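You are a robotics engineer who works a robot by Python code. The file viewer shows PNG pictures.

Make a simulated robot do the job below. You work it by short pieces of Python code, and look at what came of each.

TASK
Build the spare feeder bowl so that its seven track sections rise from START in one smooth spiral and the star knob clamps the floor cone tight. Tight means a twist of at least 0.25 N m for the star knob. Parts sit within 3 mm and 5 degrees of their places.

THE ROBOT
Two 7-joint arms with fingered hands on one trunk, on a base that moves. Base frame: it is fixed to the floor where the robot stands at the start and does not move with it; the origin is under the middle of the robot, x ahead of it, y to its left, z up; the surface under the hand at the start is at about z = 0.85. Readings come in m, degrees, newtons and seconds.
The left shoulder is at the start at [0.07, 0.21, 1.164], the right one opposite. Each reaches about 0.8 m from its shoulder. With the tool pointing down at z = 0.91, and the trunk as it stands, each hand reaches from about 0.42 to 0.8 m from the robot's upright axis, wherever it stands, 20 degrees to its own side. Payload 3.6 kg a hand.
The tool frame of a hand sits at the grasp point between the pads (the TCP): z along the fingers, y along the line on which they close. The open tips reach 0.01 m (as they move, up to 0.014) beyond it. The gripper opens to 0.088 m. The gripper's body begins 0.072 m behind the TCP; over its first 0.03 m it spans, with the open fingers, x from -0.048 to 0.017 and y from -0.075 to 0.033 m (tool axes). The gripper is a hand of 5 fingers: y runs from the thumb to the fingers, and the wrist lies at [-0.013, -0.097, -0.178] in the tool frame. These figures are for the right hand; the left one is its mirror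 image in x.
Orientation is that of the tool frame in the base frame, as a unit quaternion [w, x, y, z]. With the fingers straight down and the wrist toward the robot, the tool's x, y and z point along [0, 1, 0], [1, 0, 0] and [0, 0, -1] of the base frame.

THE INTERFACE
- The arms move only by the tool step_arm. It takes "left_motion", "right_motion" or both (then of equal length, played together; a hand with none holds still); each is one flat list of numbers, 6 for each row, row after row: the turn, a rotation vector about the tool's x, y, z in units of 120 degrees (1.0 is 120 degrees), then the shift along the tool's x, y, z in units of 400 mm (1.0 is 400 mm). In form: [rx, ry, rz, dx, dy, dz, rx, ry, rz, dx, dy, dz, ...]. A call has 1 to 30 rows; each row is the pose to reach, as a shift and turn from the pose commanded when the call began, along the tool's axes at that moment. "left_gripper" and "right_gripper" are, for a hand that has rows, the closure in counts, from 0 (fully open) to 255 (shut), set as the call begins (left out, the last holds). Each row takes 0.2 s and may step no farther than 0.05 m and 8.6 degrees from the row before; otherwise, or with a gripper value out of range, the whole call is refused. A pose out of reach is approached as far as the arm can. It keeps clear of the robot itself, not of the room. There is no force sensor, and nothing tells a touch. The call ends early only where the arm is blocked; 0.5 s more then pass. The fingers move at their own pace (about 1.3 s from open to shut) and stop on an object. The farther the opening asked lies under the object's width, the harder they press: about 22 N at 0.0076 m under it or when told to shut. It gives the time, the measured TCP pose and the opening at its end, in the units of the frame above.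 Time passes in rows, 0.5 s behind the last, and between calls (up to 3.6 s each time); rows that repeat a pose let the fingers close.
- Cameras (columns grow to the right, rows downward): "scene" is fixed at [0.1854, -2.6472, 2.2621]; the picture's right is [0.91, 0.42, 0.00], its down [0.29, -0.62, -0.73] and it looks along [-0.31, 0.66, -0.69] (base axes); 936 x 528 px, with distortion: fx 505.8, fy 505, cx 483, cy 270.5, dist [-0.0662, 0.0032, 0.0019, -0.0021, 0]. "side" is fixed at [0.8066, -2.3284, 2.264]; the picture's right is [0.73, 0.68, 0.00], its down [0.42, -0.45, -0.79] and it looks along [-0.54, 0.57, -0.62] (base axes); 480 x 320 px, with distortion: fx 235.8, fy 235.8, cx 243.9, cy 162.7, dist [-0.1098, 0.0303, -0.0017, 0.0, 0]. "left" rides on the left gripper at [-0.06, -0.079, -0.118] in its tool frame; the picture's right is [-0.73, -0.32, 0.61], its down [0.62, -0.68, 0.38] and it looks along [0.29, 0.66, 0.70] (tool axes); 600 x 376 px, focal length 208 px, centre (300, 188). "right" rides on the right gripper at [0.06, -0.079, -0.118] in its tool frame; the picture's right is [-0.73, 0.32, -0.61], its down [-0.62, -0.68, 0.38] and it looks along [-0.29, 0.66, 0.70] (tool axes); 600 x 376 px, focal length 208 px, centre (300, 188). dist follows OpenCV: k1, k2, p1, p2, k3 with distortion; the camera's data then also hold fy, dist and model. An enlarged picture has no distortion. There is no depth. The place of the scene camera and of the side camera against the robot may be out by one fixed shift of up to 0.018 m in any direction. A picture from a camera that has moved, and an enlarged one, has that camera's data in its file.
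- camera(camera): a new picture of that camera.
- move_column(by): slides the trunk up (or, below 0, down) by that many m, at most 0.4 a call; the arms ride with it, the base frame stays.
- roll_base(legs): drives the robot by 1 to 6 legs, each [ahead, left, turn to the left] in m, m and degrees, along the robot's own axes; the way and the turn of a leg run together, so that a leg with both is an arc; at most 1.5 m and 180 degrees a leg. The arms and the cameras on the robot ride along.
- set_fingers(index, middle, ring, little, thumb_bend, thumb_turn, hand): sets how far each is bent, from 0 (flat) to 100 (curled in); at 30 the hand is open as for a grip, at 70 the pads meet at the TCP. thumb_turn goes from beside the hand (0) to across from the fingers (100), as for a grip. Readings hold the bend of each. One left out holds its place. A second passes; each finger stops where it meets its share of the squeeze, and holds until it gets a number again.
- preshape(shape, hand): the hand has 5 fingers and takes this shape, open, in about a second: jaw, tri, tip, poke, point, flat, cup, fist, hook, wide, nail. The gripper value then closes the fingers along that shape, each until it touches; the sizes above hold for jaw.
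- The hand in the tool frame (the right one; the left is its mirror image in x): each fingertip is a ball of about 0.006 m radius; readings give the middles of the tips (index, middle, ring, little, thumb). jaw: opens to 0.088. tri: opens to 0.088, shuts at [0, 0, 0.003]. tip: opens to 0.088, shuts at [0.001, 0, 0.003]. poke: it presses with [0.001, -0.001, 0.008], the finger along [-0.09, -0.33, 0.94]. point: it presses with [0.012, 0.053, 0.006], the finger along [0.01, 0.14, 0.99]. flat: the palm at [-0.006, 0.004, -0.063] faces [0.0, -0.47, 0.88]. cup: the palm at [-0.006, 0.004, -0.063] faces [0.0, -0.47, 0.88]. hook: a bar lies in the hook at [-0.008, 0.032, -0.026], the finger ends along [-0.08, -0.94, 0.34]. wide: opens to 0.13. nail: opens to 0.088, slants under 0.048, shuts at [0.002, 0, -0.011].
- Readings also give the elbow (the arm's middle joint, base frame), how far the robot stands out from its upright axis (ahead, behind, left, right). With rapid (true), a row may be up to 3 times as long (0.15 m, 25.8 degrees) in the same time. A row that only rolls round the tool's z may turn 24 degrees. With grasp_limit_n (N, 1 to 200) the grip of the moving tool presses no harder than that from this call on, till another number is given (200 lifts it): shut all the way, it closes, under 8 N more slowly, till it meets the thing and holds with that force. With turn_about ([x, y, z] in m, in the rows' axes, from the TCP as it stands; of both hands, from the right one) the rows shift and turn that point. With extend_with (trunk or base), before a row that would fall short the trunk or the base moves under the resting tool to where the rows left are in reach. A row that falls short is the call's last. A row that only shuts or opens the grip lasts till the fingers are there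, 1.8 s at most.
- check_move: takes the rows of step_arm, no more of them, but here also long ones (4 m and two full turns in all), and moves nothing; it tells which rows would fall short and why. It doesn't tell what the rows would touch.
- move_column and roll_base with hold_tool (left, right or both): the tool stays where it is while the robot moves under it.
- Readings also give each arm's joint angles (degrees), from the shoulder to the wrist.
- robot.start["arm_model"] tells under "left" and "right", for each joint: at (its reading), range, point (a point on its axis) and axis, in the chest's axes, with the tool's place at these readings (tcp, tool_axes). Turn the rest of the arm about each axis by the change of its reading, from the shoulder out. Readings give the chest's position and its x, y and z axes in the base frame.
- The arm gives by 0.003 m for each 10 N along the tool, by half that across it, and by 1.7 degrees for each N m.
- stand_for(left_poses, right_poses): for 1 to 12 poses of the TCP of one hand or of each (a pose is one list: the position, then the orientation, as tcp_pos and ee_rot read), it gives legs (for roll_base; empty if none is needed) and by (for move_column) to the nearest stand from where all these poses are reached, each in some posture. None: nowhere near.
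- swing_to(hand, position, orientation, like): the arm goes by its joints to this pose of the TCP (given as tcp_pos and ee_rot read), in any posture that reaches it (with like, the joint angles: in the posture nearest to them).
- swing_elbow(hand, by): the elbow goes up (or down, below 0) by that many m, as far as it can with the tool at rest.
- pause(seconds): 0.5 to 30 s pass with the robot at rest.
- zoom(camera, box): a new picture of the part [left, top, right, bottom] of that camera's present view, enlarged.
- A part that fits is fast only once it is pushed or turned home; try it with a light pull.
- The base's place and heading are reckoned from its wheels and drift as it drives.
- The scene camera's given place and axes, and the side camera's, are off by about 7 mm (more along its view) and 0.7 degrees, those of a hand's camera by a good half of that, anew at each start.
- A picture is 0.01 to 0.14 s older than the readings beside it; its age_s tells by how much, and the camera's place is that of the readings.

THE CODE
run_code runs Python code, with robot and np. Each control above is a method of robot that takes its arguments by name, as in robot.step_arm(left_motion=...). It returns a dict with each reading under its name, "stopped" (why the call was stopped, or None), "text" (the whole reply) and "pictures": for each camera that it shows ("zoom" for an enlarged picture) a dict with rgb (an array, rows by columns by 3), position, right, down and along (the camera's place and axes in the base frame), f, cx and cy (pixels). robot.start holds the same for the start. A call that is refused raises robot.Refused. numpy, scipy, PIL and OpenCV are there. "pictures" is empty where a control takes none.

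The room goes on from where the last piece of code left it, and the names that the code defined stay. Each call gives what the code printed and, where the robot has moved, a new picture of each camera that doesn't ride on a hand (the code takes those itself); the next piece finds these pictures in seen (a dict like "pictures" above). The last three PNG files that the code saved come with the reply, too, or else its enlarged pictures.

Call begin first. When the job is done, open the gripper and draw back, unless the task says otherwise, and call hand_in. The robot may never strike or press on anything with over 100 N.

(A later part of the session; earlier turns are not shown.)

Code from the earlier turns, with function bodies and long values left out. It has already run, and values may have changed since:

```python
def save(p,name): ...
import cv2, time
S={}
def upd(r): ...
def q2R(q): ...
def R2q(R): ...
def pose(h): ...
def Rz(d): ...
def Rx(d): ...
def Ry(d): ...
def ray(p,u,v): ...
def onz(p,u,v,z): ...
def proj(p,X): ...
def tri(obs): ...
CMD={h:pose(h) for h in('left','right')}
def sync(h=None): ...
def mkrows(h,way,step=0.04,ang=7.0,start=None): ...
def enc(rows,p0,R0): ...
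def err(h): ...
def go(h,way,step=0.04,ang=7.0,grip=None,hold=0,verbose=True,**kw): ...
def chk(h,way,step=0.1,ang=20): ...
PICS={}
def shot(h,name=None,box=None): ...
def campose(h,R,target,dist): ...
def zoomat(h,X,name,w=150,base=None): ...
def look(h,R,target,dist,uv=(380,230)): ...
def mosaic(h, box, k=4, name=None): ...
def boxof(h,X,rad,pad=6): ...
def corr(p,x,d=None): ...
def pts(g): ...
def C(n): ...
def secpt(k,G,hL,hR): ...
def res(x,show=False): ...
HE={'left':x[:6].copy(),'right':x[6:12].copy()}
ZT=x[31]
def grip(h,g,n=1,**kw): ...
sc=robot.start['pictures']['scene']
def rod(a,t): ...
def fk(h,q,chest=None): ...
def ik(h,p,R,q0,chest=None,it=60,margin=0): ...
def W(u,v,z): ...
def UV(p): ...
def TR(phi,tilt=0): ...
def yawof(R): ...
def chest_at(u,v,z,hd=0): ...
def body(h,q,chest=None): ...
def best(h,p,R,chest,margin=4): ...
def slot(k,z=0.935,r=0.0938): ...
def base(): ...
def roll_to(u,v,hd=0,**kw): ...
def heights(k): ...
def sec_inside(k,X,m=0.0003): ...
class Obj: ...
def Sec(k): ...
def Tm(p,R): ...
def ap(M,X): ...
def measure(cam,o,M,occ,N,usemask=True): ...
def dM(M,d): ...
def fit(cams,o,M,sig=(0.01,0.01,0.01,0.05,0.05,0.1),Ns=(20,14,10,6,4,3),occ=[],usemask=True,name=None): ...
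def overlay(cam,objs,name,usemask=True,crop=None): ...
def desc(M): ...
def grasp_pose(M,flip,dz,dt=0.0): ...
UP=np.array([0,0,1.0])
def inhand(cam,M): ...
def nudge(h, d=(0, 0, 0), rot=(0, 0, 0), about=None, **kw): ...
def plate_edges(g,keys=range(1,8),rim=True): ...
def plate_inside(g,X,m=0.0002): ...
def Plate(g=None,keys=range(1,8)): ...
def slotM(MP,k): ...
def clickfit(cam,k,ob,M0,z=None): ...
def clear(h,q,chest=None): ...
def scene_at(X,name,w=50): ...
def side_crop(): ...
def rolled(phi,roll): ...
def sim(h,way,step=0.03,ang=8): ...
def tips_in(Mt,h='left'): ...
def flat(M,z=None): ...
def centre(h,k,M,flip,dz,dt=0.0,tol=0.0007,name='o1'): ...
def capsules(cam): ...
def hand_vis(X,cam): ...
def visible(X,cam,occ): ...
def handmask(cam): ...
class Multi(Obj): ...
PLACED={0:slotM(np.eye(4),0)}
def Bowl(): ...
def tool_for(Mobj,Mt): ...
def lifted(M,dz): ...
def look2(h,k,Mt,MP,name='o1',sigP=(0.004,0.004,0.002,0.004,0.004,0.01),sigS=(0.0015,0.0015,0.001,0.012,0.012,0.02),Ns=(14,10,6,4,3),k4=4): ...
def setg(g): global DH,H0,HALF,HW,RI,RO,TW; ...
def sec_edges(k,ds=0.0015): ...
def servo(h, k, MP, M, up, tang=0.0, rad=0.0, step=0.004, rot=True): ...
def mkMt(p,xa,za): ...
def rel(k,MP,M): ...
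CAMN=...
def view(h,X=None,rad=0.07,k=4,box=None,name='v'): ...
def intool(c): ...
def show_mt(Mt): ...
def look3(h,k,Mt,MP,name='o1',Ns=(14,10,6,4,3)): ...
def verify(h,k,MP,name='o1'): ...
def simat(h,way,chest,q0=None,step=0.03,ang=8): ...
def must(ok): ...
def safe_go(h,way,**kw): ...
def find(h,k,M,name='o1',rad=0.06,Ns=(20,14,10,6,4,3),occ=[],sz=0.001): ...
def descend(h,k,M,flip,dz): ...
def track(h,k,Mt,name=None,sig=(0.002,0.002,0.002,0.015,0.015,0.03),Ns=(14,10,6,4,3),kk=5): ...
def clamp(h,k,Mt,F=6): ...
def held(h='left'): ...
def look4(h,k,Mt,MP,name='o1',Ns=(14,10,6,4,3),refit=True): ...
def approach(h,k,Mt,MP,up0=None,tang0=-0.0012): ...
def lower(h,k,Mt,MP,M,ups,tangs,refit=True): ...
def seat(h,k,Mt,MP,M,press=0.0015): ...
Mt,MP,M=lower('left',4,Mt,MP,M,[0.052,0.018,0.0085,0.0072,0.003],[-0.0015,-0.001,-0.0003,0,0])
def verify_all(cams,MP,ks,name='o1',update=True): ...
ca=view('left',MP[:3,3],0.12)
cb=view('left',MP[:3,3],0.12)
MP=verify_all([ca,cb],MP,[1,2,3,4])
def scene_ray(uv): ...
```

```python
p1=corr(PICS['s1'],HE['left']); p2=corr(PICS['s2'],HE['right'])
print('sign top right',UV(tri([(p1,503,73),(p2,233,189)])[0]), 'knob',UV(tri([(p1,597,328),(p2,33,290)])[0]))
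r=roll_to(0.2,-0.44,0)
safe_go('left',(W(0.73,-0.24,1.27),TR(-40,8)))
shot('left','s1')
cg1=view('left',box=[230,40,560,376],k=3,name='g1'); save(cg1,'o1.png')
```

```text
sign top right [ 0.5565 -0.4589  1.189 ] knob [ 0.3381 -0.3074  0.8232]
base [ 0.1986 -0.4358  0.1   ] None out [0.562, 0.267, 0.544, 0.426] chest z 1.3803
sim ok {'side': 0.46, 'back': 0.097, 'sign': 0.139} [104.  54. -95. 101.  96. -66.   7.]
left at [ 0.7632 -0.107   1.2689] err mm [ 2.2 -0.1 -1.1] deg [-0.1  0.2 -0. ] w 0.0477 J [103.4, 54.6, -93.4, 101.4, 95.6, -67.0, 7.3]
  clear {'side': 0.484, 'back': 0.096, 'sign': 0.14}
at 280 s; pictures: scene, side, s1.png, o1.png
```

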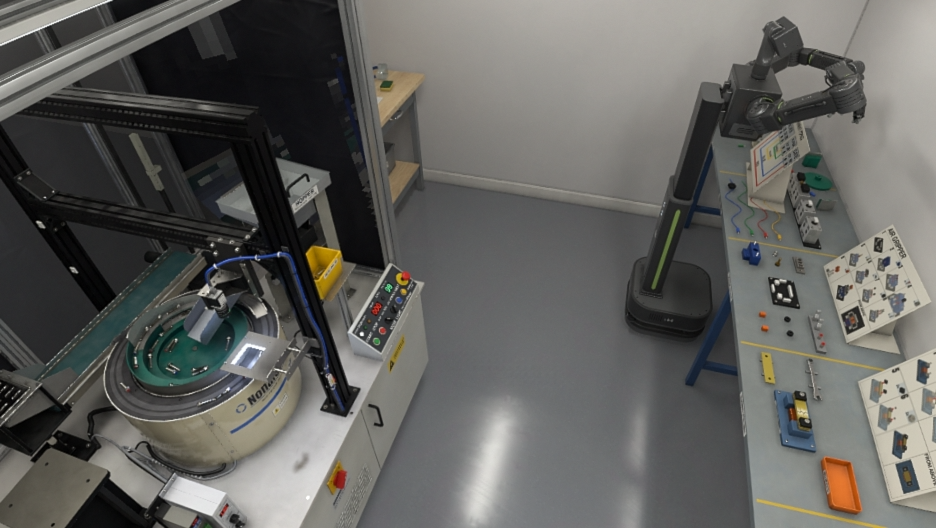

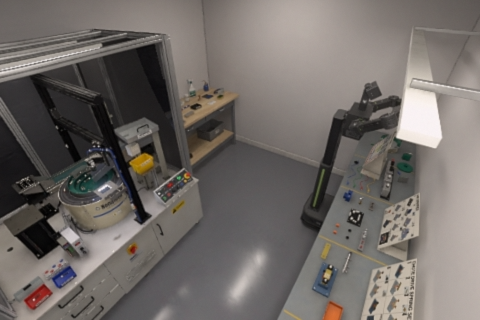

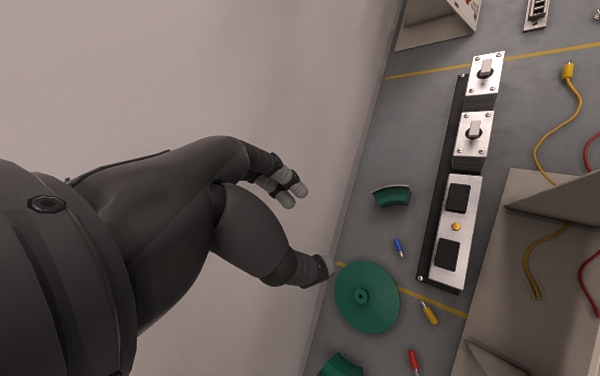

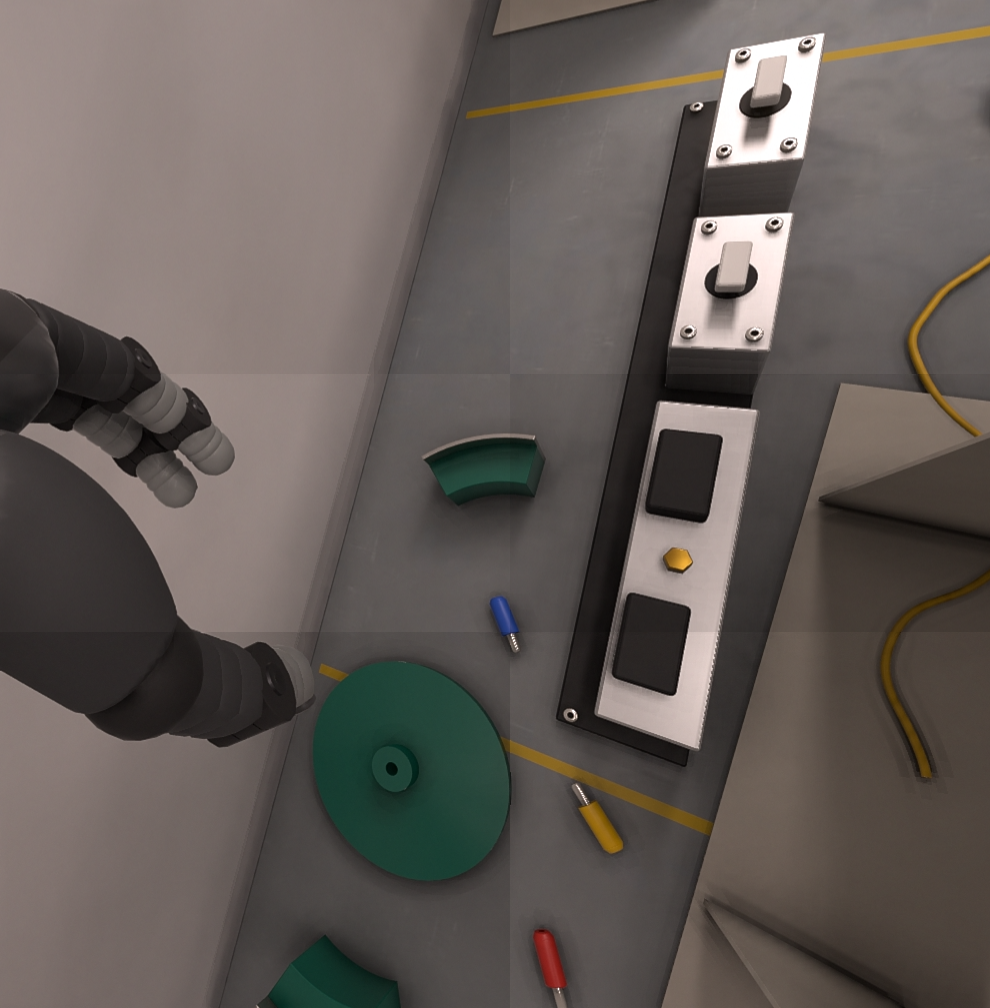

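```python
M=clickfit(cg1,5,dict(Rwt=(535,437),Rit=(527,491),Rib=(535,497),Lwt=(424,459),Lit=(447,497),Lib=(458,504)),Tm(W(0.79,-0.37,ZT),Rz(-80)))
for k in(4,5,6):
    Mk=fit([cg1],Sec(k),M,sig=(0.005,0.005,0.001,1e-3,1e-3,0.05),Ns=(8,5,3)); print(k,desc(Mk))
    if k==5: MG=Mk
for z in(0.92,0.94,0.96): print(z,[UV(onz(cg1,*uv,z))[:2].round(3) for uv in[(598,712),(697,747),(660,402),(758,409),(730,48),(824,33)]])
print('panel base',[UV(onz(cg1,*uv,0.858))[:2].round(3) for uv in[(557,718),(687,765),(684,105)]])
print('sign base',[UV(onz(cg1,*uv,0.855))[:2].round(3) for uv in[(841,384),(662,1005),(820,498),(705,901)]])
print('back edge',[UV(onz(cg1,*uv,ZT))[:2].round(3) for uv in[(488,0),(222,1000)]],'cone',UV(onz(cg1,391,768,0.886)))
SG=[]
for t in np.linspace(0,1,18):
    for s_ in np.linspace(0,1,28):
        a=np.array([0.44,-0.035,0.925])*(1-s_)+np.array([0.408,-0.445,0.925])*s_; b=np.array([0.594,-0.045,1.182])*(1-s_)+np.array([0.562,-0.459,1.188])*s_; SG.append(a+(b-a)*t)
for t in np.linspace(0,1,12):
    for v in(-0.10,-0.38): SG.append([0.60-0.04*t,v,0.855+0.27*t])
for v in np.arange(-0.66,-0.19,0.015):
    for u in(0.63,0.655,0.68): SG.append([u,v,0.965])
SG=np.array(SG)
```

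```text
click res [ 1.  3. -1. -5.  0.  2. -1. -1. -0. -1.  1.  2.]
fit n=335/335 inl=0.63 shift mm [ 0.8 -0.4 -0.1] deg [0.   0.   1.17]
4 uvz [ 0.7746 -0.3571  0.8514] dir -70.33 lean [ 0. -0.]
fit n=354/354 inl=0.94 shift mm [ 0.8 -0.6  0. ] deg [0.01 0.   1.02]
5 uvz [ 0.7746 -0.3573  0.8515] dir -70.47 lean [ 0.   -0.01]
fit n=367/370 inl=0.82 shift mm [-0.2  0.5 -1.4] deg [-0.02 -0.01  1.04]
6 uvz [ 0.7736 -0.3562  0.8501] dir -70.45 lean [-0.01  0.02]
0.92 [array([ 0.669, -0.211]), array([ 0.62 , -0.211]), array([ 0.67 , -0.413]), array([ 0.621, -0.414]), array([ 0.672, -0.682]), array([ 0.623, -0.68 ])]
0.94 [array([ 0.668, -0.212]), array([ 0.622, -0.213]), array([ 0.669, -0.406]), array([ 0.622, -0.407]), array([ 0.671, -0.663]), array([ 0.624, -0.662])]
0.96 [array([ 0.667, -0.214]), array([ 0.623, -0.214]), array([ 0.668, -0.399]), array([ 0.624, -0.4  ]), array([ 0.67 , -0.645]), array([ 0.625, -0.644])]
panel base [array([ 0.694, -0.192]), array([ 0.62 , -0.194]), array([ 0.697, -0.69 ])]
sign base [array([ 0.578, -0.459]), array([ 0.61 , -0.055]), array([ 0.579, -0.381]), array([ 0.6  , -0.121])]
back edge [array([ 0.888, -0.858]), array([0.884, 0.122])] cone [ 0.7876 -0.1177  0.886 ]
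at 280 s; pictures: none, as the robot has not moved
```

```python
zz=shot('scene','zs',[600,10,900,340])
def onv(p,u,v,vv):
    o,d=ray(p,u,v); o=UV(o); d=UV(d); return o+d*(vv-o[1])/d[1]
pg,Rg=grasp_pose(MG,0,0.031)
res_=[]
for ub in(0.24,0.28,0.32):
    for vb in(-0.3,-0.38,-0.46,-0.54):
        for hd in(-20,0):
            ch=chest_at(ub,vb,1.39,hd); out=[]
            for q0 in([60,55,-75,85,100,-45,-30],[90,50,-110,85,120,-45,-50],[100,30,-100,80,130,-45,-60]):
                q,ok=ik('left',pg,Rg,q0,ch,margin=2); out.append((clear('left',q,ch)['sign'] if ok else None))
            print(ub,vb,hd,out,q.round(0))
```

```text
0.24 -0.3 -20 [-0.022, 0.014, 0.014] [  74.   26. -135.   72.  109.    1.  -17.]
0.24 -0.3 0 [-0.025, -0.019, -0.018] [  60.    2. -108.   41.  116.  -25.  -51.]
0.24 -0.38 -20 [-0.02, 0.014, 0.014] [  65.   43. -118.   77.  110.   -7.  -37.]
0.24 -0.38 0 [-0.028, -0.018, -0.016] [  61.   15. -109.   53.  120.  -24.  -57.]
0.24 -0.46 -20 [-0.011, 0.014, 0.014] [  55.   55. -104.   78.  124.  -15.  -63.]
0.24 -0.46 0 [-0.038, -0.026, -0.023] [  61.   25. -106.   57.  126.  -27.  -68.]
0.24 -0.54 -20 [-0.02, 0.006, 0.01] [  50.   62. -100.   74.  145.  -21.  -89.]
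0.24 -0.54 0 [-0.042, -0.034, -0.031] [  59.   33. -102.   55.  133.  -33.  -82.]
0.28 -0.3 -20 [-0.001, 0.014, 0.014] [  79.   24. -145.   81.  143.   11.  -45.]
0.28 -0.3 0 [-0.048, 0.008, 0.014] [  67.    5. -125.   59.  113.  -12.  -32.]
0.28 -0.38 -20 [-0.002, 0.014, 0.014] [  79.   36. -145.   87.  120.   10.  -33.]
0.28 -0.38 0 [-0.041, 0.009, 0.014] [  67.   18. -121.   67.  113.  -13.  -41.]
0.28 -0.46 -20 [0.004, 0.014, 0.014] [  56.   58. -109.   88.  105.   -8.  -44.]
0.28 -0.46 0 [-0.027, -0.0, 0.002] [  63.   31. -112.   70.  118.  -19.  -57.]
0.28 -0.54 -20 [0.001, 0.014, 0.014] [ 46.  67. -98.  84. 138. -16. -84.]
0.28 -0.54 0 [-0.041, -0.017, -0.013] [  60.   40. -106.   69.  128.  -26.  -75.]
0.32 -0.3 -20 [0.014, 0.014, 0.014] [  79.   25. -145.   90.  158.   18.  -62.]
0.32 -0.3 0 [-0.034, 0.014, 0.014] [  77.   -1. -145.   71.  140.    4.  -41.]
0.32 -0.38 -20 [0.012, 0.015, 0.014] [  78.   38. -145.   95.  142.   16.  -57.]
0.32 -0.38 0 [-0.042, 0.014, 0.014] [  78.   12. -145.   78.  110.    5.  -19.]
0.32 -0.46 -20 [0.014, 0.014, 0.014] [  77.   51. -145.   96.  112.   12.  -37.]
0.32 -0.46 0 [-0.034, 0.014, 0.014] [  68.   33. -124.   81.  110.   -9.  -44.]
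0.32 -0.54 -20 [0.014, 0.014, 0.014] [ 34.  71. -87.  92. 121. -12. -71.]
0.32 -0.54 0 [-0.032, 0.004, 0.006] [  60.   45. -110.   80.  121.  -19.  -68.]
at 280 s; pictures: zs.png
```

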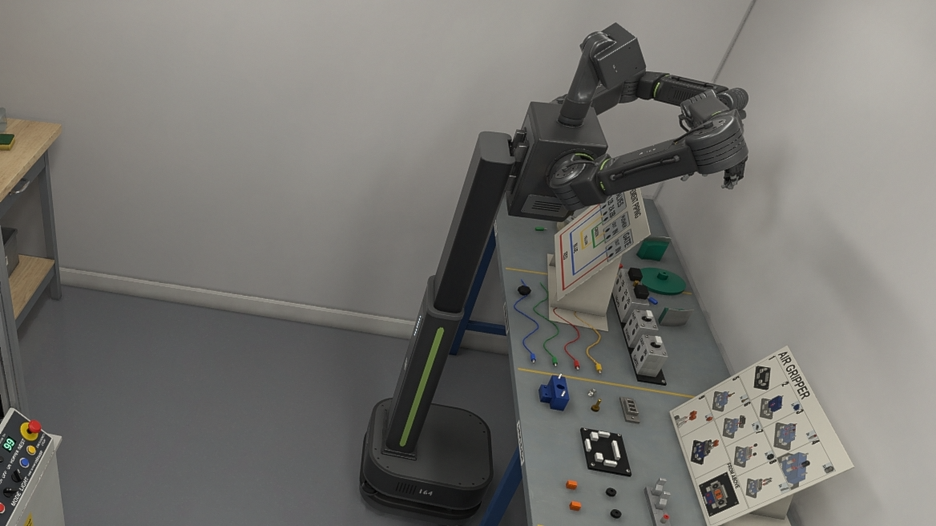

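```python
print('column front',onv(zz,458,320,-0.436-0.04),'chest low front',onv(zz,566,221,-0.436-0.12),'chest low back',onv(zz,508,214,-0.436-0.12),'base',UV(onz(zz,478,505,0.12)),UV(onz(zz,420,515,0.05)))
SIGN=SG[:18*28+24]; PANEL=SG[18*28+24:]
def clear(h,q,chest=None):
    X,r=body(h,q,chest); f=lambda P:round(float((np.linalg.norm(X[:,None]-P[None],axis=2).min(1)-r).min()),3)
    return dict(side=round(float(min((0.54-X[2:,1]-r[2:]).min(),(0.556-X[:2,1]-r[:2]).min())),3),back=round(float((0.885-X[:,0]-r).min()),3),sign=f(SIGN),panel=f(PANEL))
for ub,vb,hd in[(0.32,-0.38,-20),(0.34,-0.36,-30),(0.34,-0.3,-35)]:
    print(ub,vb,hd,end=' '); simat('left',[(pg+0.35*UP,Rg),(pg+0.1*UP,Rg),(pg,Rg)],chest_at(ub,vb,1.39,hd))
pg2,Rg2=grasp_pose(MG,180,0.031)
for ub,vb,zc,hd in[(0.28,-0.48,1.38,0),(0.3,-0.52,1.33,0),(0.3,-0.5,1.38,15),(0.26,-0.52,1.33,15)]:
    print(ub,vb,zc,hd,end=' '); simat('right',[(W(0.70,-0.58,1.3),TR(0)),(W(0.73,-0.58,1.1),TR(30)),(W(0.76,-0.45,1.05),TR(109.5)),(pg2+0.1*UP,Rg2),(pg2,Rg2)],chest_at(ub,vb,zc,hd))
```

```text
column front [ 0.1727 -0.476   0.8401] chest low front [ 0.3388 -0.556   1.2569] chest low back [ 0.1889 -0.556   1.2573] base [ 0.4367 -0.5811  0.12  ] [ 0.2448 -0.6222  0.05  ]
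0.32 -0.38 -20 ok {'side': 0.473, 'back': -0.031, 'sign': 0.056, 'panel': 0.014} [98, 72, -95, 131, 88, -54, 10] [67, 61, -108, 113, 47, -25, 23] [53, 51, -105, 95, 36, -15, 26]
0.34 -0.36 -30 ok {'side': 0.465, 'back': -0.042, 'sign': 0.088, 'panel': 0.014} [100, 86, -96, 141, 83, -57, 18] [66, 71, -112, 122, 25, -26, 46] [47, 61, -104, 103, 6, -19, 59]
0.34 -0.3 -35 ok {'side': 0.46, 'back': -0.029, 'sign': 0.088, 'panel': 0.014} [101, 80, -97, 141, 77, -58, 30] [65, 67, -111, 121, 20, -32, 56] [49, 57, -105, 103, 3, -24, 67]
0.28 -0.48 1.38 0 FAIL {'side': 0.854, 'back': 0.035, 'sign': 0.104, 'panel': 0.015} [130, 42, -110, 134, -101, 76, -87] [103, 44, -126, 126, -140, 45, -104] X[103, 6, -146, 83, -163, -31, -118] X[89, -9, -146, 59, -163, -34, -114] X[70, -10, -146, 41, -163, -34, -123]
0.3 -0.52 1.33 0 FAIL {'side': 0.852, 'back': 0.028, 'sign': 0.104, 'panel': 0.023} [135, 34, -103, 129, -90, 80, -86] [108, 39, -121, 131, -132, 52, -100] X[113, -2, -146, 86, -163, -33, -107] X[97, -15, -146, 63, -163, -34, -104] X[79, -14, -146, 51, -163, -30, -115]
0.3 -0.5 1.38 15 FAIL {'side': 0.849, 'back': 0.023, 'sign': 0.104, 'panel': 0.038} X[146, 52, -122, 143, -93, 80, -80] [75, 70, -99, 141, -147, 63, -110] X[108, 26, -146, 111, -114, 2, -171] X[93, 7, -146, 77, -163, -22, -114] X[76, 3, -146, 56, -163, -26, -119]
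0.26 -0.52 1.33 15 FAIL {'side': 0.85, 'back': 0.025, 'sign': 0.104, 'panel': 0.033} [148, 49, -120, 134, -90, 80, -87] [120, 57, -137, 135, -134, 50, -100] X[114, 24, -146, 109, -108, 1, -171] X[98, 6, -146, 70, -163, -31, -109] X[81, 2, -146, 53, -163, -32, -115]
at 280 s; pictures: none, as the robot has not moved
```

```python
print('table edge in scene',[UV(onz(zz,*uv,0.8515)).round(3) for uv in[(503,300),(508,340),(515,400)]])
print('column front',[onv(zz,*uv,-0.436-0.045).round(3) for uv in[(458,320),(464,300),(437,385)]],'back',onv(zz,428,300,-0.436-0.045))
for ub,vb,hd in[(0.24,-0.33,-35),(0.24,-0.3,-45),(0.22,-0.25,-45),(0.24,-0.38,-35),(0.2,-0.3,-45)]:
    ch=chest_at(ub,vb,1.39,hd); q0,ok=ik('left',pg+0.35*UP,Rg,S['left_joint angles'],ch)
    print(ub,vb,hd,end=' '); simat('left',[(pg+0.2*UP,Rg),(pg+0.1*UP,Rg),(pg,Rg)],ch,q0)
```

```text
table edge in scene [array([ 0.317, -0.338,  0.852]), array([ 0.315, -0.563,  0.852]), array([ 0.312, -0.852,  0.852])]
column front [array([ 0.172, -0.481,  0.843]), array([ 0.169, -0.481,  0.92 ]), array([ 0.177, -0.481,  0.568])] back [ 0.064  -0.481   0.9016]
0.24 -0.33 -35 ok {'side': 0.481, 'back': 0.062, 'sign': 0.063, 'panel': 0.014} [83, 78, -107, 116, 72, -32, 9] [70, 69, -111, 104, 57, -18, 18] [55, 58, -106, 86, 46, -8, 26]
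0.24 -0.3 -45 ok {'side': 0.476, 'back': 0.062, 'sign': 0.084, 'panel': 0.014} [87, 89, -113, 120, 66, -31, 15] [73, 78, -117, 109, 41, -16, 38] [46, 67, -99, 91, 15, -9, 58]
0.22 -0.25 -45 ok {'side': 0.471, 'back': 0.062, 'sign': 0.071, 'panel': 0.014} [84, 79, -108, 113, 67, -33, 19] [71, 70, -111, 102, 50, -19, 33] [52, 59, -103, 84, 35, -10, 43]
0.24 -0.38 -35 ok {'side': 0.498, 'back': 0.062, 'sign': 0.068, 'panel': 0.014} [85, 86, -110, 117, 80, -31, -4] [74, 76, -116, 106, 69, -14, 4] [56, 64, -111, 88, 58, -2, 13]
0.2 -0.3 -45 ok {'side': 0.488, 'back': 0.062, 'sign': 0.067, 'panel': 0.014} [86, 86, -111, 112, 78, -30, 3] [74, 76, -116, 100, 66, -13, 13] [55, 64, -108, 82, 54, -2, 24]
at 280 s; pictures: none, as the robot has not moved
```

```python
safe_go('left',(W(0.1986+0.41,-0.436+0.28,1.31),TR(-25)))
r=roll_to(0.18,-0.30,-45)
r=roll_to(0.225,-0.30,-45)
for h in('left','right'): print(h,UV(pose(h)[0]),yawof(pose(h)[1]),clear(h,S[h+'_joint angles']))
grip('left',100)
safe_go('left',(W(0.765,-0.35,1.25),TR(-70.5)))
safe_go('left',(W(0.765,-0.35,1.10),TR(-70.5)),step=0.025)
shot('left','s1')
MG=find('left',5,MG,Ns=(40,28,20,14,10,6,4,3),rad=0.08)
```

```text
sim ok {'side': 0.413, 'back': 0.118, 'sign': 0.111, 'panel': 0.303} [112.  86. -89. 130.  93. -71.  21.]
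left at [ 0.6296 -0.046   1.3071] err mm [ 3.  -0.2 -2.9] deg [-0.1  0.1  0.1] w 0.0477 J [109.1, 85.9, -86.6, 130.2, 92.5, -71.5, 21.8]
  clear {'side': 0.412, 'back': 0.224, 'sign': 0.117, 'panel': 0.337}
base [  0.1799  -0.3034 -45.8   ] None out [0.471, 0.267, 0.582, 0.425] chest z 1.3811
base [  0.2267  -0.298  -44.9   ] None out [0.468, 0.267, 0.58, 0.428] chest z 1.3807
left [ 0.7128 -0.392   1.3095] -70.04170323134646 {'side': 0.506, 'back': 0.127, 'sign': 0.158, 'panel': 0.337}
right [ 0.4684 -0.6261  1.3668] -44.66138572821106 {'side': 1.038, 'back': 0.384, 'sign': 0.251, 'panel': 0.419}
100 w 0.0533 [46.0, 46.0, 95.0, 96.0, 46.0, 100.0] [[-0.0068, 0.0332, 0.0028], [0.0072, 0.0332, 0.0041], [0.0202, -0.0051, -0.0472], [0.0309, -0.0068, -0.0524], [0.0004, -0.0346, 0.0019]] None
sim ok {'side': 0.473, 'back': 0.072, 'sign': 0.148, 'panel': 0.285} [103.  94. -93. 125.  92. -62.   6.]
left at [ 0.8166 -0.2048  1.2477] err mm [ 1.7  4.2 -2.3] deg [-0.1  0.3 -0. ] w 0.0533 J [101.4, 95.2, -91.2, 124.4, 92.5, -62.1, 4.4]
  clear {'side': 0.469, 'back': 0.071, 'sign': 0.148, 'panel': 0.285}
sim ok {'side': 0.47, 'back': 0.072, 'sign': 0.084, 'panel': 0.145} [  87.   92. -108.  122.   72.  -36.   10.]
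left at [ 0.8182 -0.2092  1.0976] err mm [ 3.3 -0.2 -2.4] deg [0.  0.4 0.2] w 0.0533 J [83.7, 91.7, -104.6, 121.5, 73.2, -35.6, 9.5]
  clear {'side': 0.482, 'back': 0.071, 'sign': 0.085, 'panel': 0.144}
fit n=353/353 inl=0.93 shift mm [1.5 0.5 0.1] deg [0.1  0.02 0.35]
uvz [ 0.7761 -0.3568  0.8516] dir -70.12 lean [ 0.02 -0.1 ]
at 291 s; pictures: scene, side, s1.png, o1.png
```

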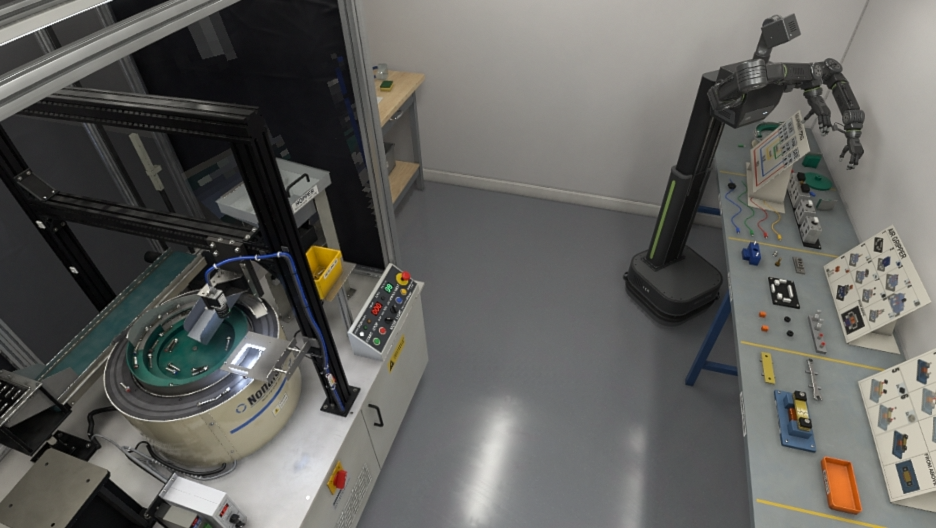

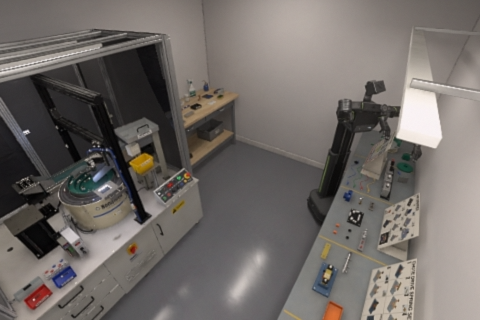

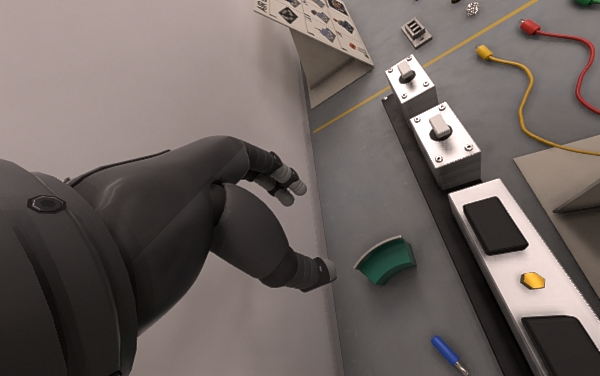

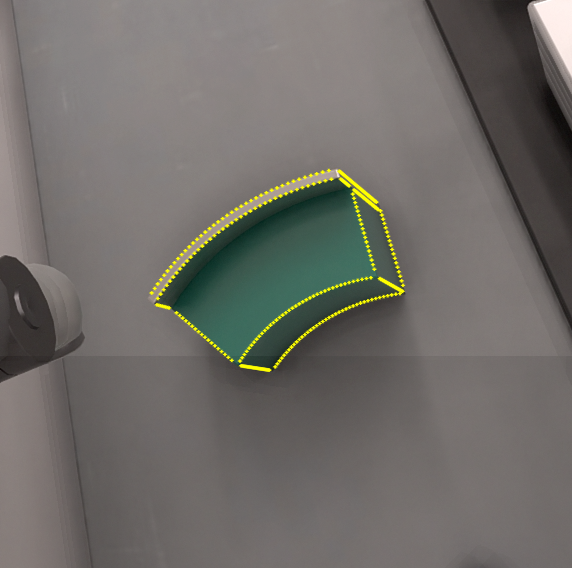

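```python
p1=corr(PICS['s1'],HE['left'])
for nm,a,b in[('brass',(678,558),(533,280)),('cap corner',(661,431),(465,204)),('cap corner2',(721,434),(499,197)),('block corner',(660,402),(448,193)),('toggle',(735,262),(438,122))]:
    X,e=tri([(cg1,*a),(p1,*b)]); print(nm,UV(X),e)
pg,Rg=grasp_pose(MG,0,0.031); print('camera at grasp',UV(pg+Rg@CAMN['left'][0]))
sim('left',(pg,Rg)); r=chk('left',(pg,Rg))
```

```text
brass [ 0.6455 -0.3104  0.9439] [array([-0.7,  0.6]), array([ 0.1, -0.6])]
cap corner [ 0.6647 -0.3797  0.966 ] [array([ 0. , -1.4]), array([0.5, 0.7])]
cap corner2 [ 0.6371 -0.383   0.9563] [array([-0.3,  2.2]), array([-0.7, -1.2])]
block corner [ 0.6701 -0.4133  0.9209] [array([-0.4, -1.5]), array([0.7, 0.6])]
toggle [ 0.6469 -0.4941  0.9553] [array([-1.6, -1.3]), array([1. , 0.2])]
camera at grasp [ 0.6934 -0.3048  1.0015]
sim ok {'side': 0.491, 'back': 0.06, 'sign': 0.074, 'panel': 0.015} [  50.   67. -101.   89.   29.   -8.   46.]
every row is in reach
left fingertips at the last pose, as now bent (base frame): [[0.84, -0.246, 0.878], [0.852, -0.239, 0.877], [0.845, -0.199, 0.928], [0.853, -0.192, 0.933], [0.812, -0.184, 0.879]]
at 291 s; pictures: scene, side
```

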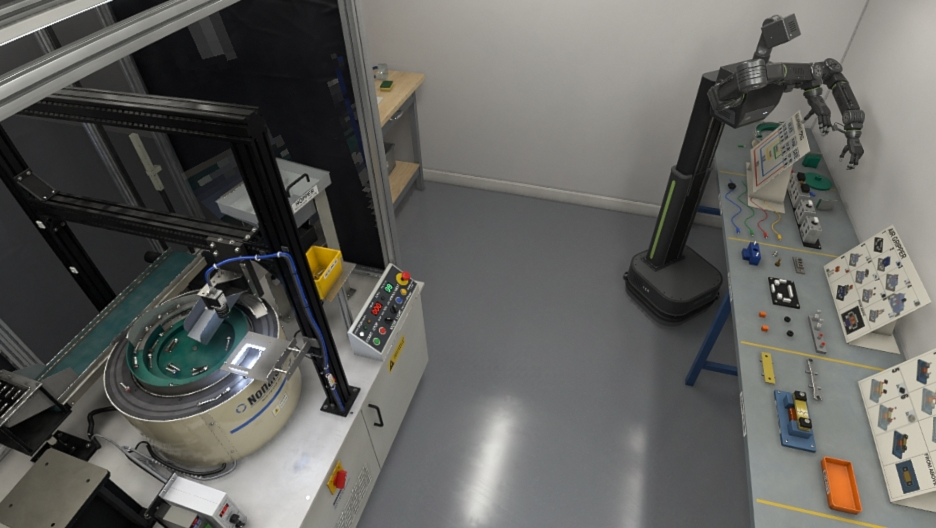

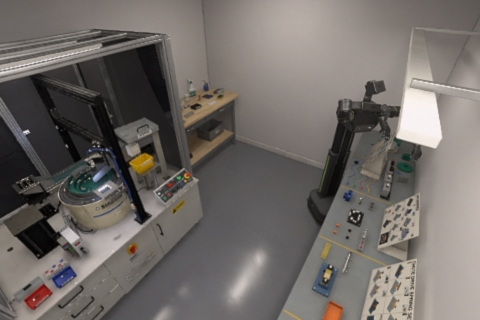

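```python
Mt=descend('left',5,MG,0,0.031); print(clear('left',S['left_joint angles']))
Mt=clamp('left',5,Mt,7); held()
```

```text
sim ok {'side': 0.494, 'back': 0.06, 'sign': 0.083, 'panel': 0.063} [  61.   73. -108.   99.   39.  -12.   38.]
left at [ 0.8267 -0.2142  0.9319] err mm [-0.9  0.7 -0.2] deg [ 0.  -0.  -0.4] w 0.0535 J [61.3, 73.4, -108.9, 99.4, 37.8, -11.6, 39.2]
  clear {'side': 0.553, 'back': 0.062, 'sign': 0.091, 'panel': 0.063}
fit n=271/275 inl=0.91 shift mm [-2.6  0.2  1. ] deg [ 0.02 -0.03 -0.53]
uvz [ 0.7734 -0.3566  0.8526] dir -70.65 lean [-0.03 -0.02]
left at [ 0.8258 -0.214   0.8862] err mm [-0.1  1.9  1.4] deg [ 0.  -0.  -0.3] w 0.0535 J [48.4, 67.9, -99.5, 90.9, 28.9, -8.4, 45.1]
fit n=236/236 inl=0.82 shift mm [0.8 0.1 1.5] deg [ 0.07 -0.07  1.07]
uvz [ 0.7742 -0.3565  0.853 ] dir -69.58 lean [-0.07 -0.07]
  off mm [-0.2 -0.9 -2.2] yaw 0.96
fit n=232/233 inl=0.88 shift mm [-0.3 -1.4  0.8] deg [ 0.04 -0.07 -1.43]
uvz [ 0.7739 -0.3579  0.8524] dir -71.01 lean [-0.07 -0.04]
  off mm [-0.4 -0.3 -0.1] yaw -1.45
in hand mm [-0.4 -1.1 31.1] x axis [-0.025  1.     0.   ] z axis [-0.001  0.    -1.   ]
{'side': 0.567, 'back': 0.063, 'sign': 0.071, 'panel': 0.016}
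140 w 0.0393 [52.0, 53.0, 95.0, 96.0, 52.0, 100.0] [[-0.0071, 0.0243, 0.003], [0.0062, 0.0253, 0.0026], [0.0202, -0.0051, -0.0472], [0.0309, -0.0068, -0.0524], [0.0002, -0.0264, 0.003]] None
255 w 0.0275 [58.0, 58.0, 100.0, 100.0, 56.0, 100.0] [[-0.0078, 0.0198, 0.0043], [0.007, 0.0202, 0.0033], [0.0207, -0.0058, -0.0543], [0.0299, -0.0058, -0.058], [0.001, -0.0207, 0.0021]] None
fit n=248/250 inl=0.86 shift mm [ 0.3 -0.6 -0.2] deg [ 0.16 -0.17  0.72]
in hand mm [-0.3 -0.4 31.3] x axis [-0.013  1.     0.002] z axis [-0.005  0.002 -1.   ]
   uvz [ 0.7739 -0.3585  0.8522] dir -70.29 lean [-0.26 -0.08] w 0.0275 [[-0.0078, 0.0198, 0.0043], [0.007, 0.0202, 0.0033], [0.001, -0.0207, 0.0021]]
  tip 0 r 113.1 ang -3.6 z 27.1
  tip 1 r 113.3 ang 3.9 z 28.0
  tip 2 r 90.9 ang 14.5 z 86.6
  tip 4 r 72.3 ang 1.0 z 29.2
left at [ 0.8265 -0.2146  0.8876] err mm [ 0.6  2.2 -0. ] deg [ 0.  -0.  -0.3] w 0.027 J [47.1, 68.2, -97.7, 91.7, 28.3, -9.6, 46.1]
fit n=247/248 inl=0.89 shift mm [-0.   0.  -1.2] deg [ 0.69  0.37 -0.24]
in hand mm [-0.3 -0.4 32.5] x axis [-0.017  1.     0.015] z axis [-0.003  0.015 -1.   ]
   uvz [ 0.7749 -0.3574  0.8552] dir -70.54 lean [ 0.12 -0.88] w 0.0263 [[-0.0077, 0.0188, 0.0044], [0.007, 0.02, 0.0034], [-0.0004, -0.0218, 0.0022]]
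at 303 s; pictures: scene, side, o1.png, o2.png
```

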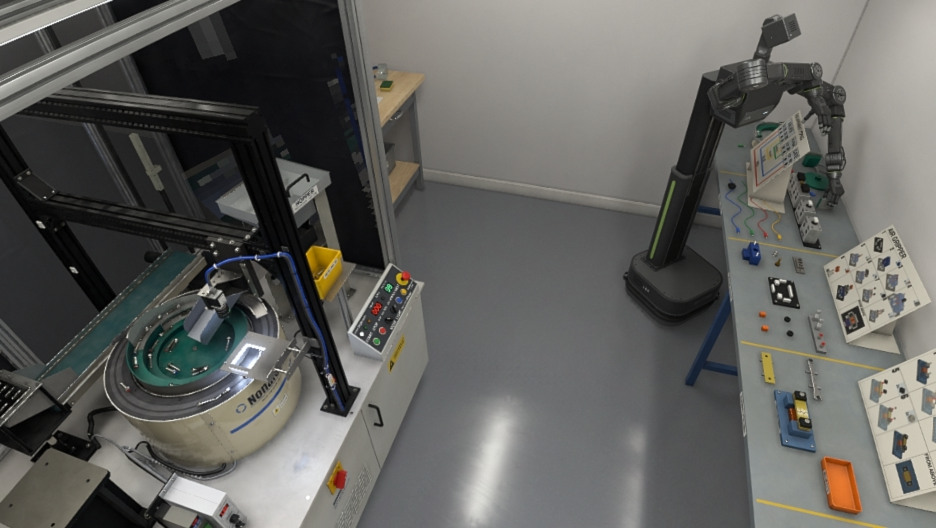

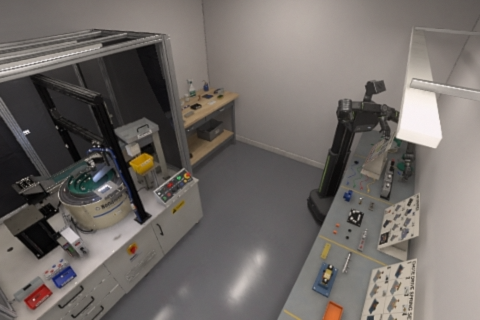

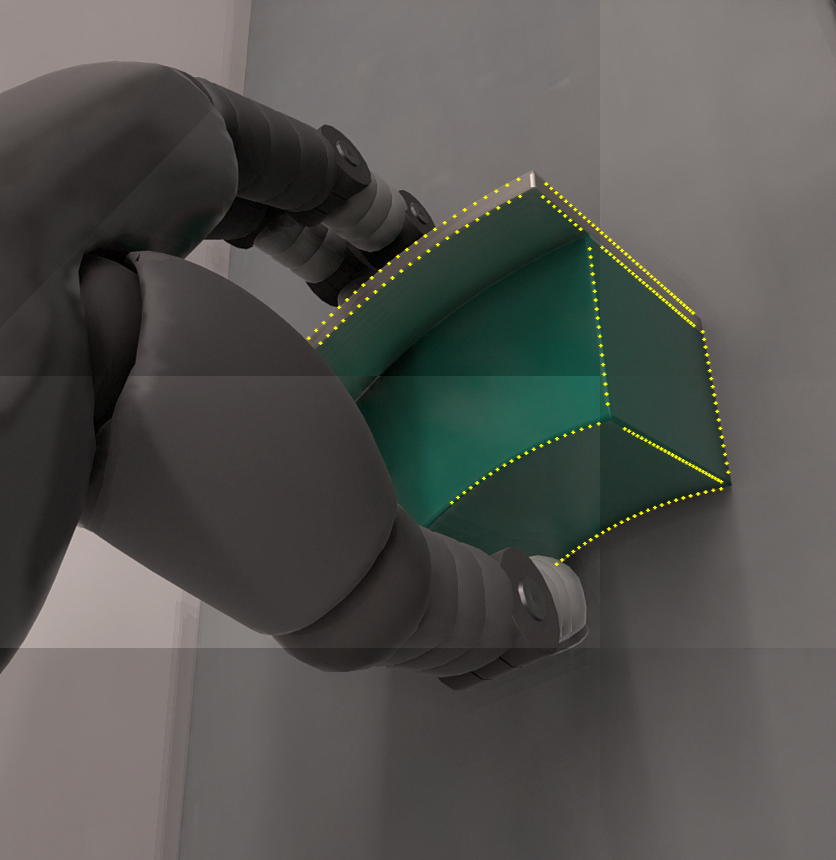

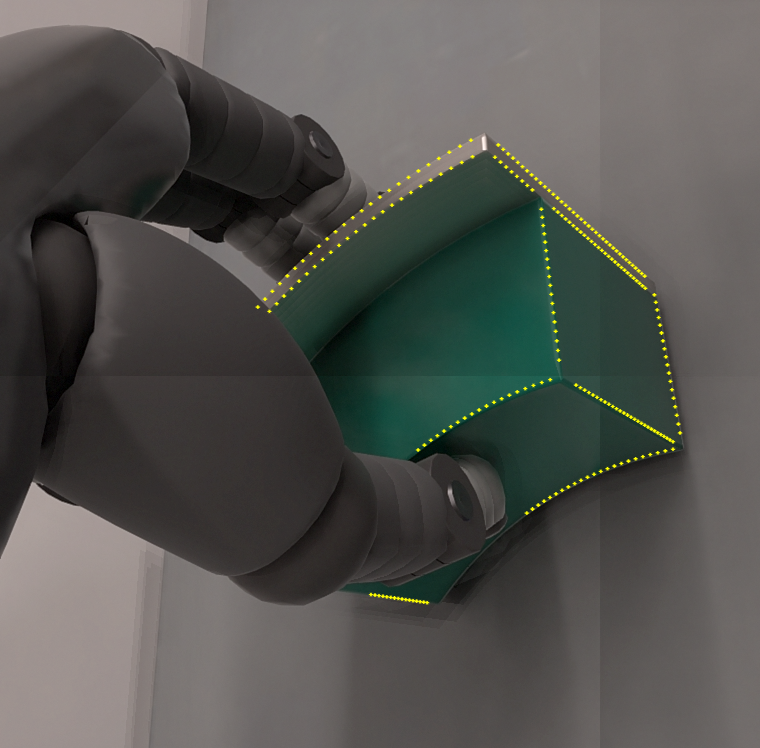

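```python
for i in range(3):
    upd(robot.pause(seconds=3)); Mt=track('left',5,Mt,'o2')
```

```text
fit n=243/245 inl=0.87 shift mm [-0.2  0.2  0.7] deg [-0.44 -0.69  0.82]
in hand mm [-0.4 -0.7 31.8] x axis [-0.003  1.     0.004] z axis [-0.012  0.004 -1.   ]
   uvz [ 0.7747 -0.357   0.8559] dir -69.71 lean [-0.56 -0.45] w 0.0266 [[-0.0077, 0.0188, 0.0044], [0.0083, 0.0188, 0.0035], [-0.001, -0.0222, 0.0038]]
fit n=246/247 inl=0.92 shift mm [ 0.5 -0.2 -0.7] deg [ 0.31 -0.24  0.5 ]
in hand mm [-0.  -0.4 32.5] x axis [0.006 1.    0.008] z axis [-0.018  0.008 -1.   ]
   uvz [ 0.7751 -0.3572  0.8552] dir -69.21 lean [-0.79 -0.77] w 0.0266 [[-0.0077, 0.0188, 0.0044], [0.0067, 0.0185, 0.0029], [-0.0001, -0.0223, 0.0024]]
fit n=246/247 inl=0.90 shift mm [ 0.8  0.6 -0.1] deg [ 0.45 -0.65  0.13]
in hand mm [ 0.9 -0.6 32.7] x axis [0.009 1.    0.011] z axis [-0.031  0.011 -0.999]
   uvz [ 0.776  -0.3566  0.855 ] dir -69.08 lean [-1.44 -1.22] w 0.0262 [[-0.0053, 0.0186, 0.0034], [0.0074, 0.0195, 0.0022], [-0.0001, -0.0223, 0.0024]]
at 312 s; pictures: scene, side, o2.png
```

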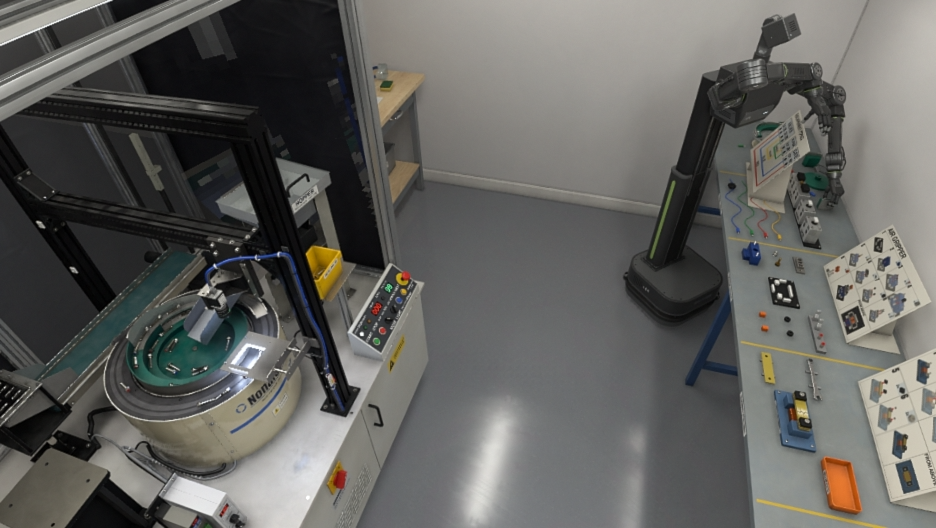

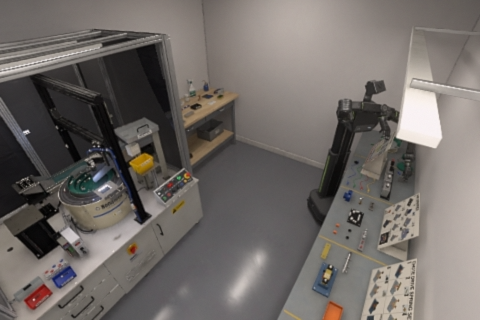

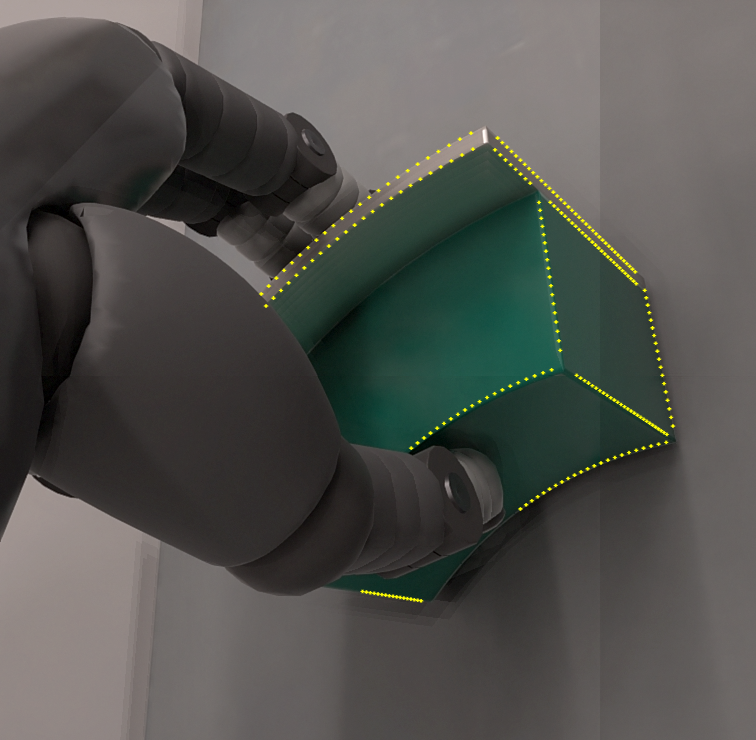

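```python
def sim_base(du,dv,n=12):
    w={}
    for t in np.linspace(0,1,n):
        ch=(np.array(S['chest position'])+W(du*t,dv*t,0),np.array(S['chest axes']).T)
        for h in('left','right'):
            for k,v in clear(h,S[h+'_joint angles'],ch).items(): w[h[0]+k]=min(w.get(h[0]+k,9),v)
    print(w); return min(w.values())
sync('left'); p,R=CMD['left']
safe_go('left',(p+0.16*UP,R),step=0.007); held()
Mt=track('left',5,Mt)
if sim_base(0,0.33)>0.03 and Mt[2,3]<0.035:
    b=base(); r=roll_to(b[0],b[1]+0.33,b[2]); held(); Mt=track('left',5,Mt,'o2'); print(UV(pose('left')[0]))
```

```text
sim ok {'side': 0.507, 'back': 0.061, 'sign': 0.086, 'panel': 0.045} [  81.   86. -111.  115.   64.  -27.   17.]
left at [ 0.823  -0.2153  1.0479] err mm [-3.4 -0.7  0.2] deg [-0.1 -0.   0. ] w 0.0269 J [78.6, 86.5, -108.4, 116.5, 63.1, -27.7, 17.7]
  clear {'side': 0.502, 'back': 0.066, 'sign': 0.083, 'panel': 0.106}
fit n=239/240 inl=0.85 shift mm [-1.6 -0.7 -0.1] deg [-1.24  2.44 -0.37]
in hand mm [-0.8 -0.5 32.8] x axis [0.002 1.    0.006] z axis [ 0.016  0.006 -1.   ]
   uvz [ 0.7709 -0.3575  1.0151] dir -69.46 lean [0.99 0.13] w 0.0269 [[-0.0071, 0.0196, 0.0035], [0.0067, 0.0191, 0.0033], [-0.0001, -0.0223, 0.0024]]
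{'lside': 0.172, 'lback': 0.066, 'lsign': 0.064, 'lpanel': 0.106, 'rside': 0.706, 'rback': 0.38, 'rsign': 0.183, 'rpanel': 0.416}
base [  0.2262   0.0283 -44.7   ] None out [0.483, 0.267, 0.58, 0.426] chest z 1.3798
fit n=236/237 inl=0.83 shift mm [-0.3 -0.1  0.4] deg [-0.26  0.14 -0.1 ]
in hand mm [-1.2 -0.6 32.4] x axis [0.    1.    0.003] z axis [ 0.02   0.003 -1.   ]
   uvz [ 0.7721 -0.0282  1.0166] dir -69.23 lean [1.14 0.28] w 0.0269 [[-0.0071, 0.0196, 0.0035], [0.0067, 0.0191, 0.0033], [-0.0001, -0.0223, 0.0024]]
[ 0.7734 -0.0283  1.049 ]
at 320 s; pictures: scene, side, o2.png
```

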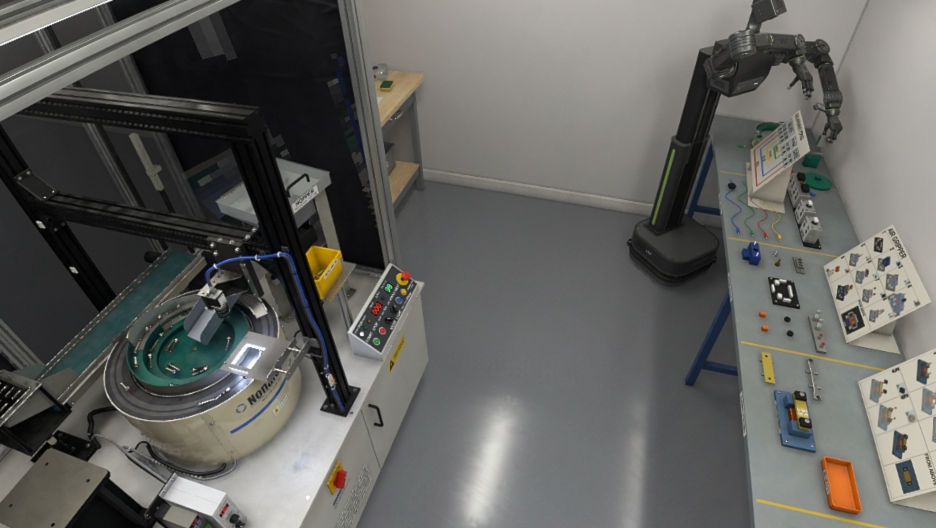

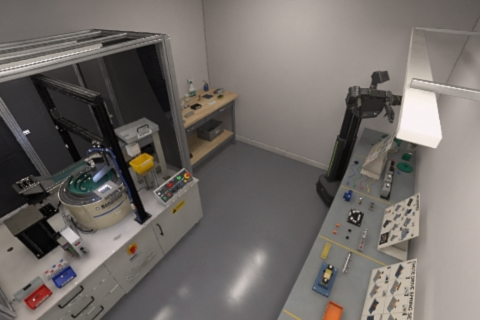

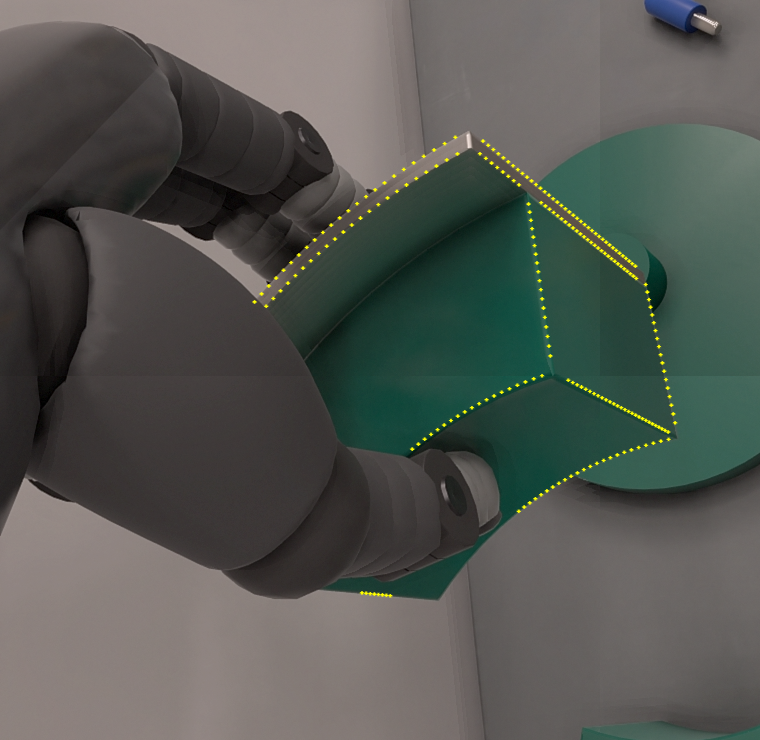

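```python
sync('left'); safe_go('left',(W(0.775,0.10,1.049),TR(-46)),step=0.012,ang=4); held()
if sim_base(-0.12,0)>0.03:
    b=base(); r=roll_to(b[0]-0.12,b[1],b[2]); held()
    Mt,MP,M,nb=approach('left',5,Mt,MP,up0=0.078)
```

```text
sim ok {'side': 0.1, 'back': 0.057, 'sign': 0.097, 'panel': 0.204} [  78.  107. -113.  124.   46.  -26.   39.]
left at [0.7444 0.2359 1.0482] err mm [-0.6  0.2 -0.8] deg [ 0.  -0.3 -0.2] w 0.0268 J [76.3, 107.5, -112.1, 124.1, 44.6, -25.8, 40.5]
  clear {'side': 0.099, 'back': 0.059, 'sign': 0.151, 'panel': 0.298}
{'lside': 0.099, 'lback': 0.059, 'lsign': 0.131, 'lpanel': 0.276, 'rside': 0.71, 'rback': 0.378, 'rsign': 0.187, 'rpanel': 0.414}
base [  0.1068   0.0305 -44.9   ] None out [0.467, 0.267, 0.573, 0.428] chest z 1.3803
sim ok {'side': 0.104, 'back': 0.174, 'sign': 0.13, 'panel': 0.268} [  94.   94. -147.  110.   -0.  -19.   86.]
sim ok {'side': 0.104, 'back': 0.174, 'sign': 0.132, 'panel': 0.278} [  79.  105. -118.  121.   37.  -25.   47.]
left at [0.6339 0.2217 1.029 ] err mm [ 3.8 -0.3 -2. ] deg [-0.3  0.3 -0.2] w 0.0268 J [78.0, 105.9, -116.8, 121.4, 37.8, -24.7, 46.4]
  clear {'side': 0.102, 'back': 0.172, 'sign': 0.135, 'panel': 0.28}
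fit n=245/247 inl=0.84 shift mm [-0.1  0.   0.4] deg [-0.68 -0.28 -0.23]
in hand mm [-1.3 -0.7 32. ] x axis [-0.004  1.    -0.009] z axis [ 0.025 -0.009 -1.   ]
   uvz [0.6622 0.1059 0.997 ] dir -45.24 lean [-0.09  0.69] w 0.0268 [[-0.0071, 0.0196, 0.0035], [0.0076, 0.0191, 0.0031], [0.0001, -0.0218, 0.0031]]
fit n=546/565 inl=0.81 shift mm [-1.1  2.6  0.7] deg [ 0.21  0.04 -0.09]
fit n=245/247 inl=0.86 shift mm [0. 0. 0.] deg [ 0.   -0.04 -0.01]
in hand mm [-1.3 -0.7 32. ] x axis [-0.004  1.    -0.01 ] z axis [ 0.025 -0.01  -1.   ]
plate uvz [0.592  0.1748 0.9227] dir -179.87 lean [ 0.04 -0.21] w 0.0268
REL rad,tang,up mm [ 5.47  0.86 74.54] rot deg [-0.51 -0.76 -0.37]
at 326 s; pictures: scene, side, o1.png
```

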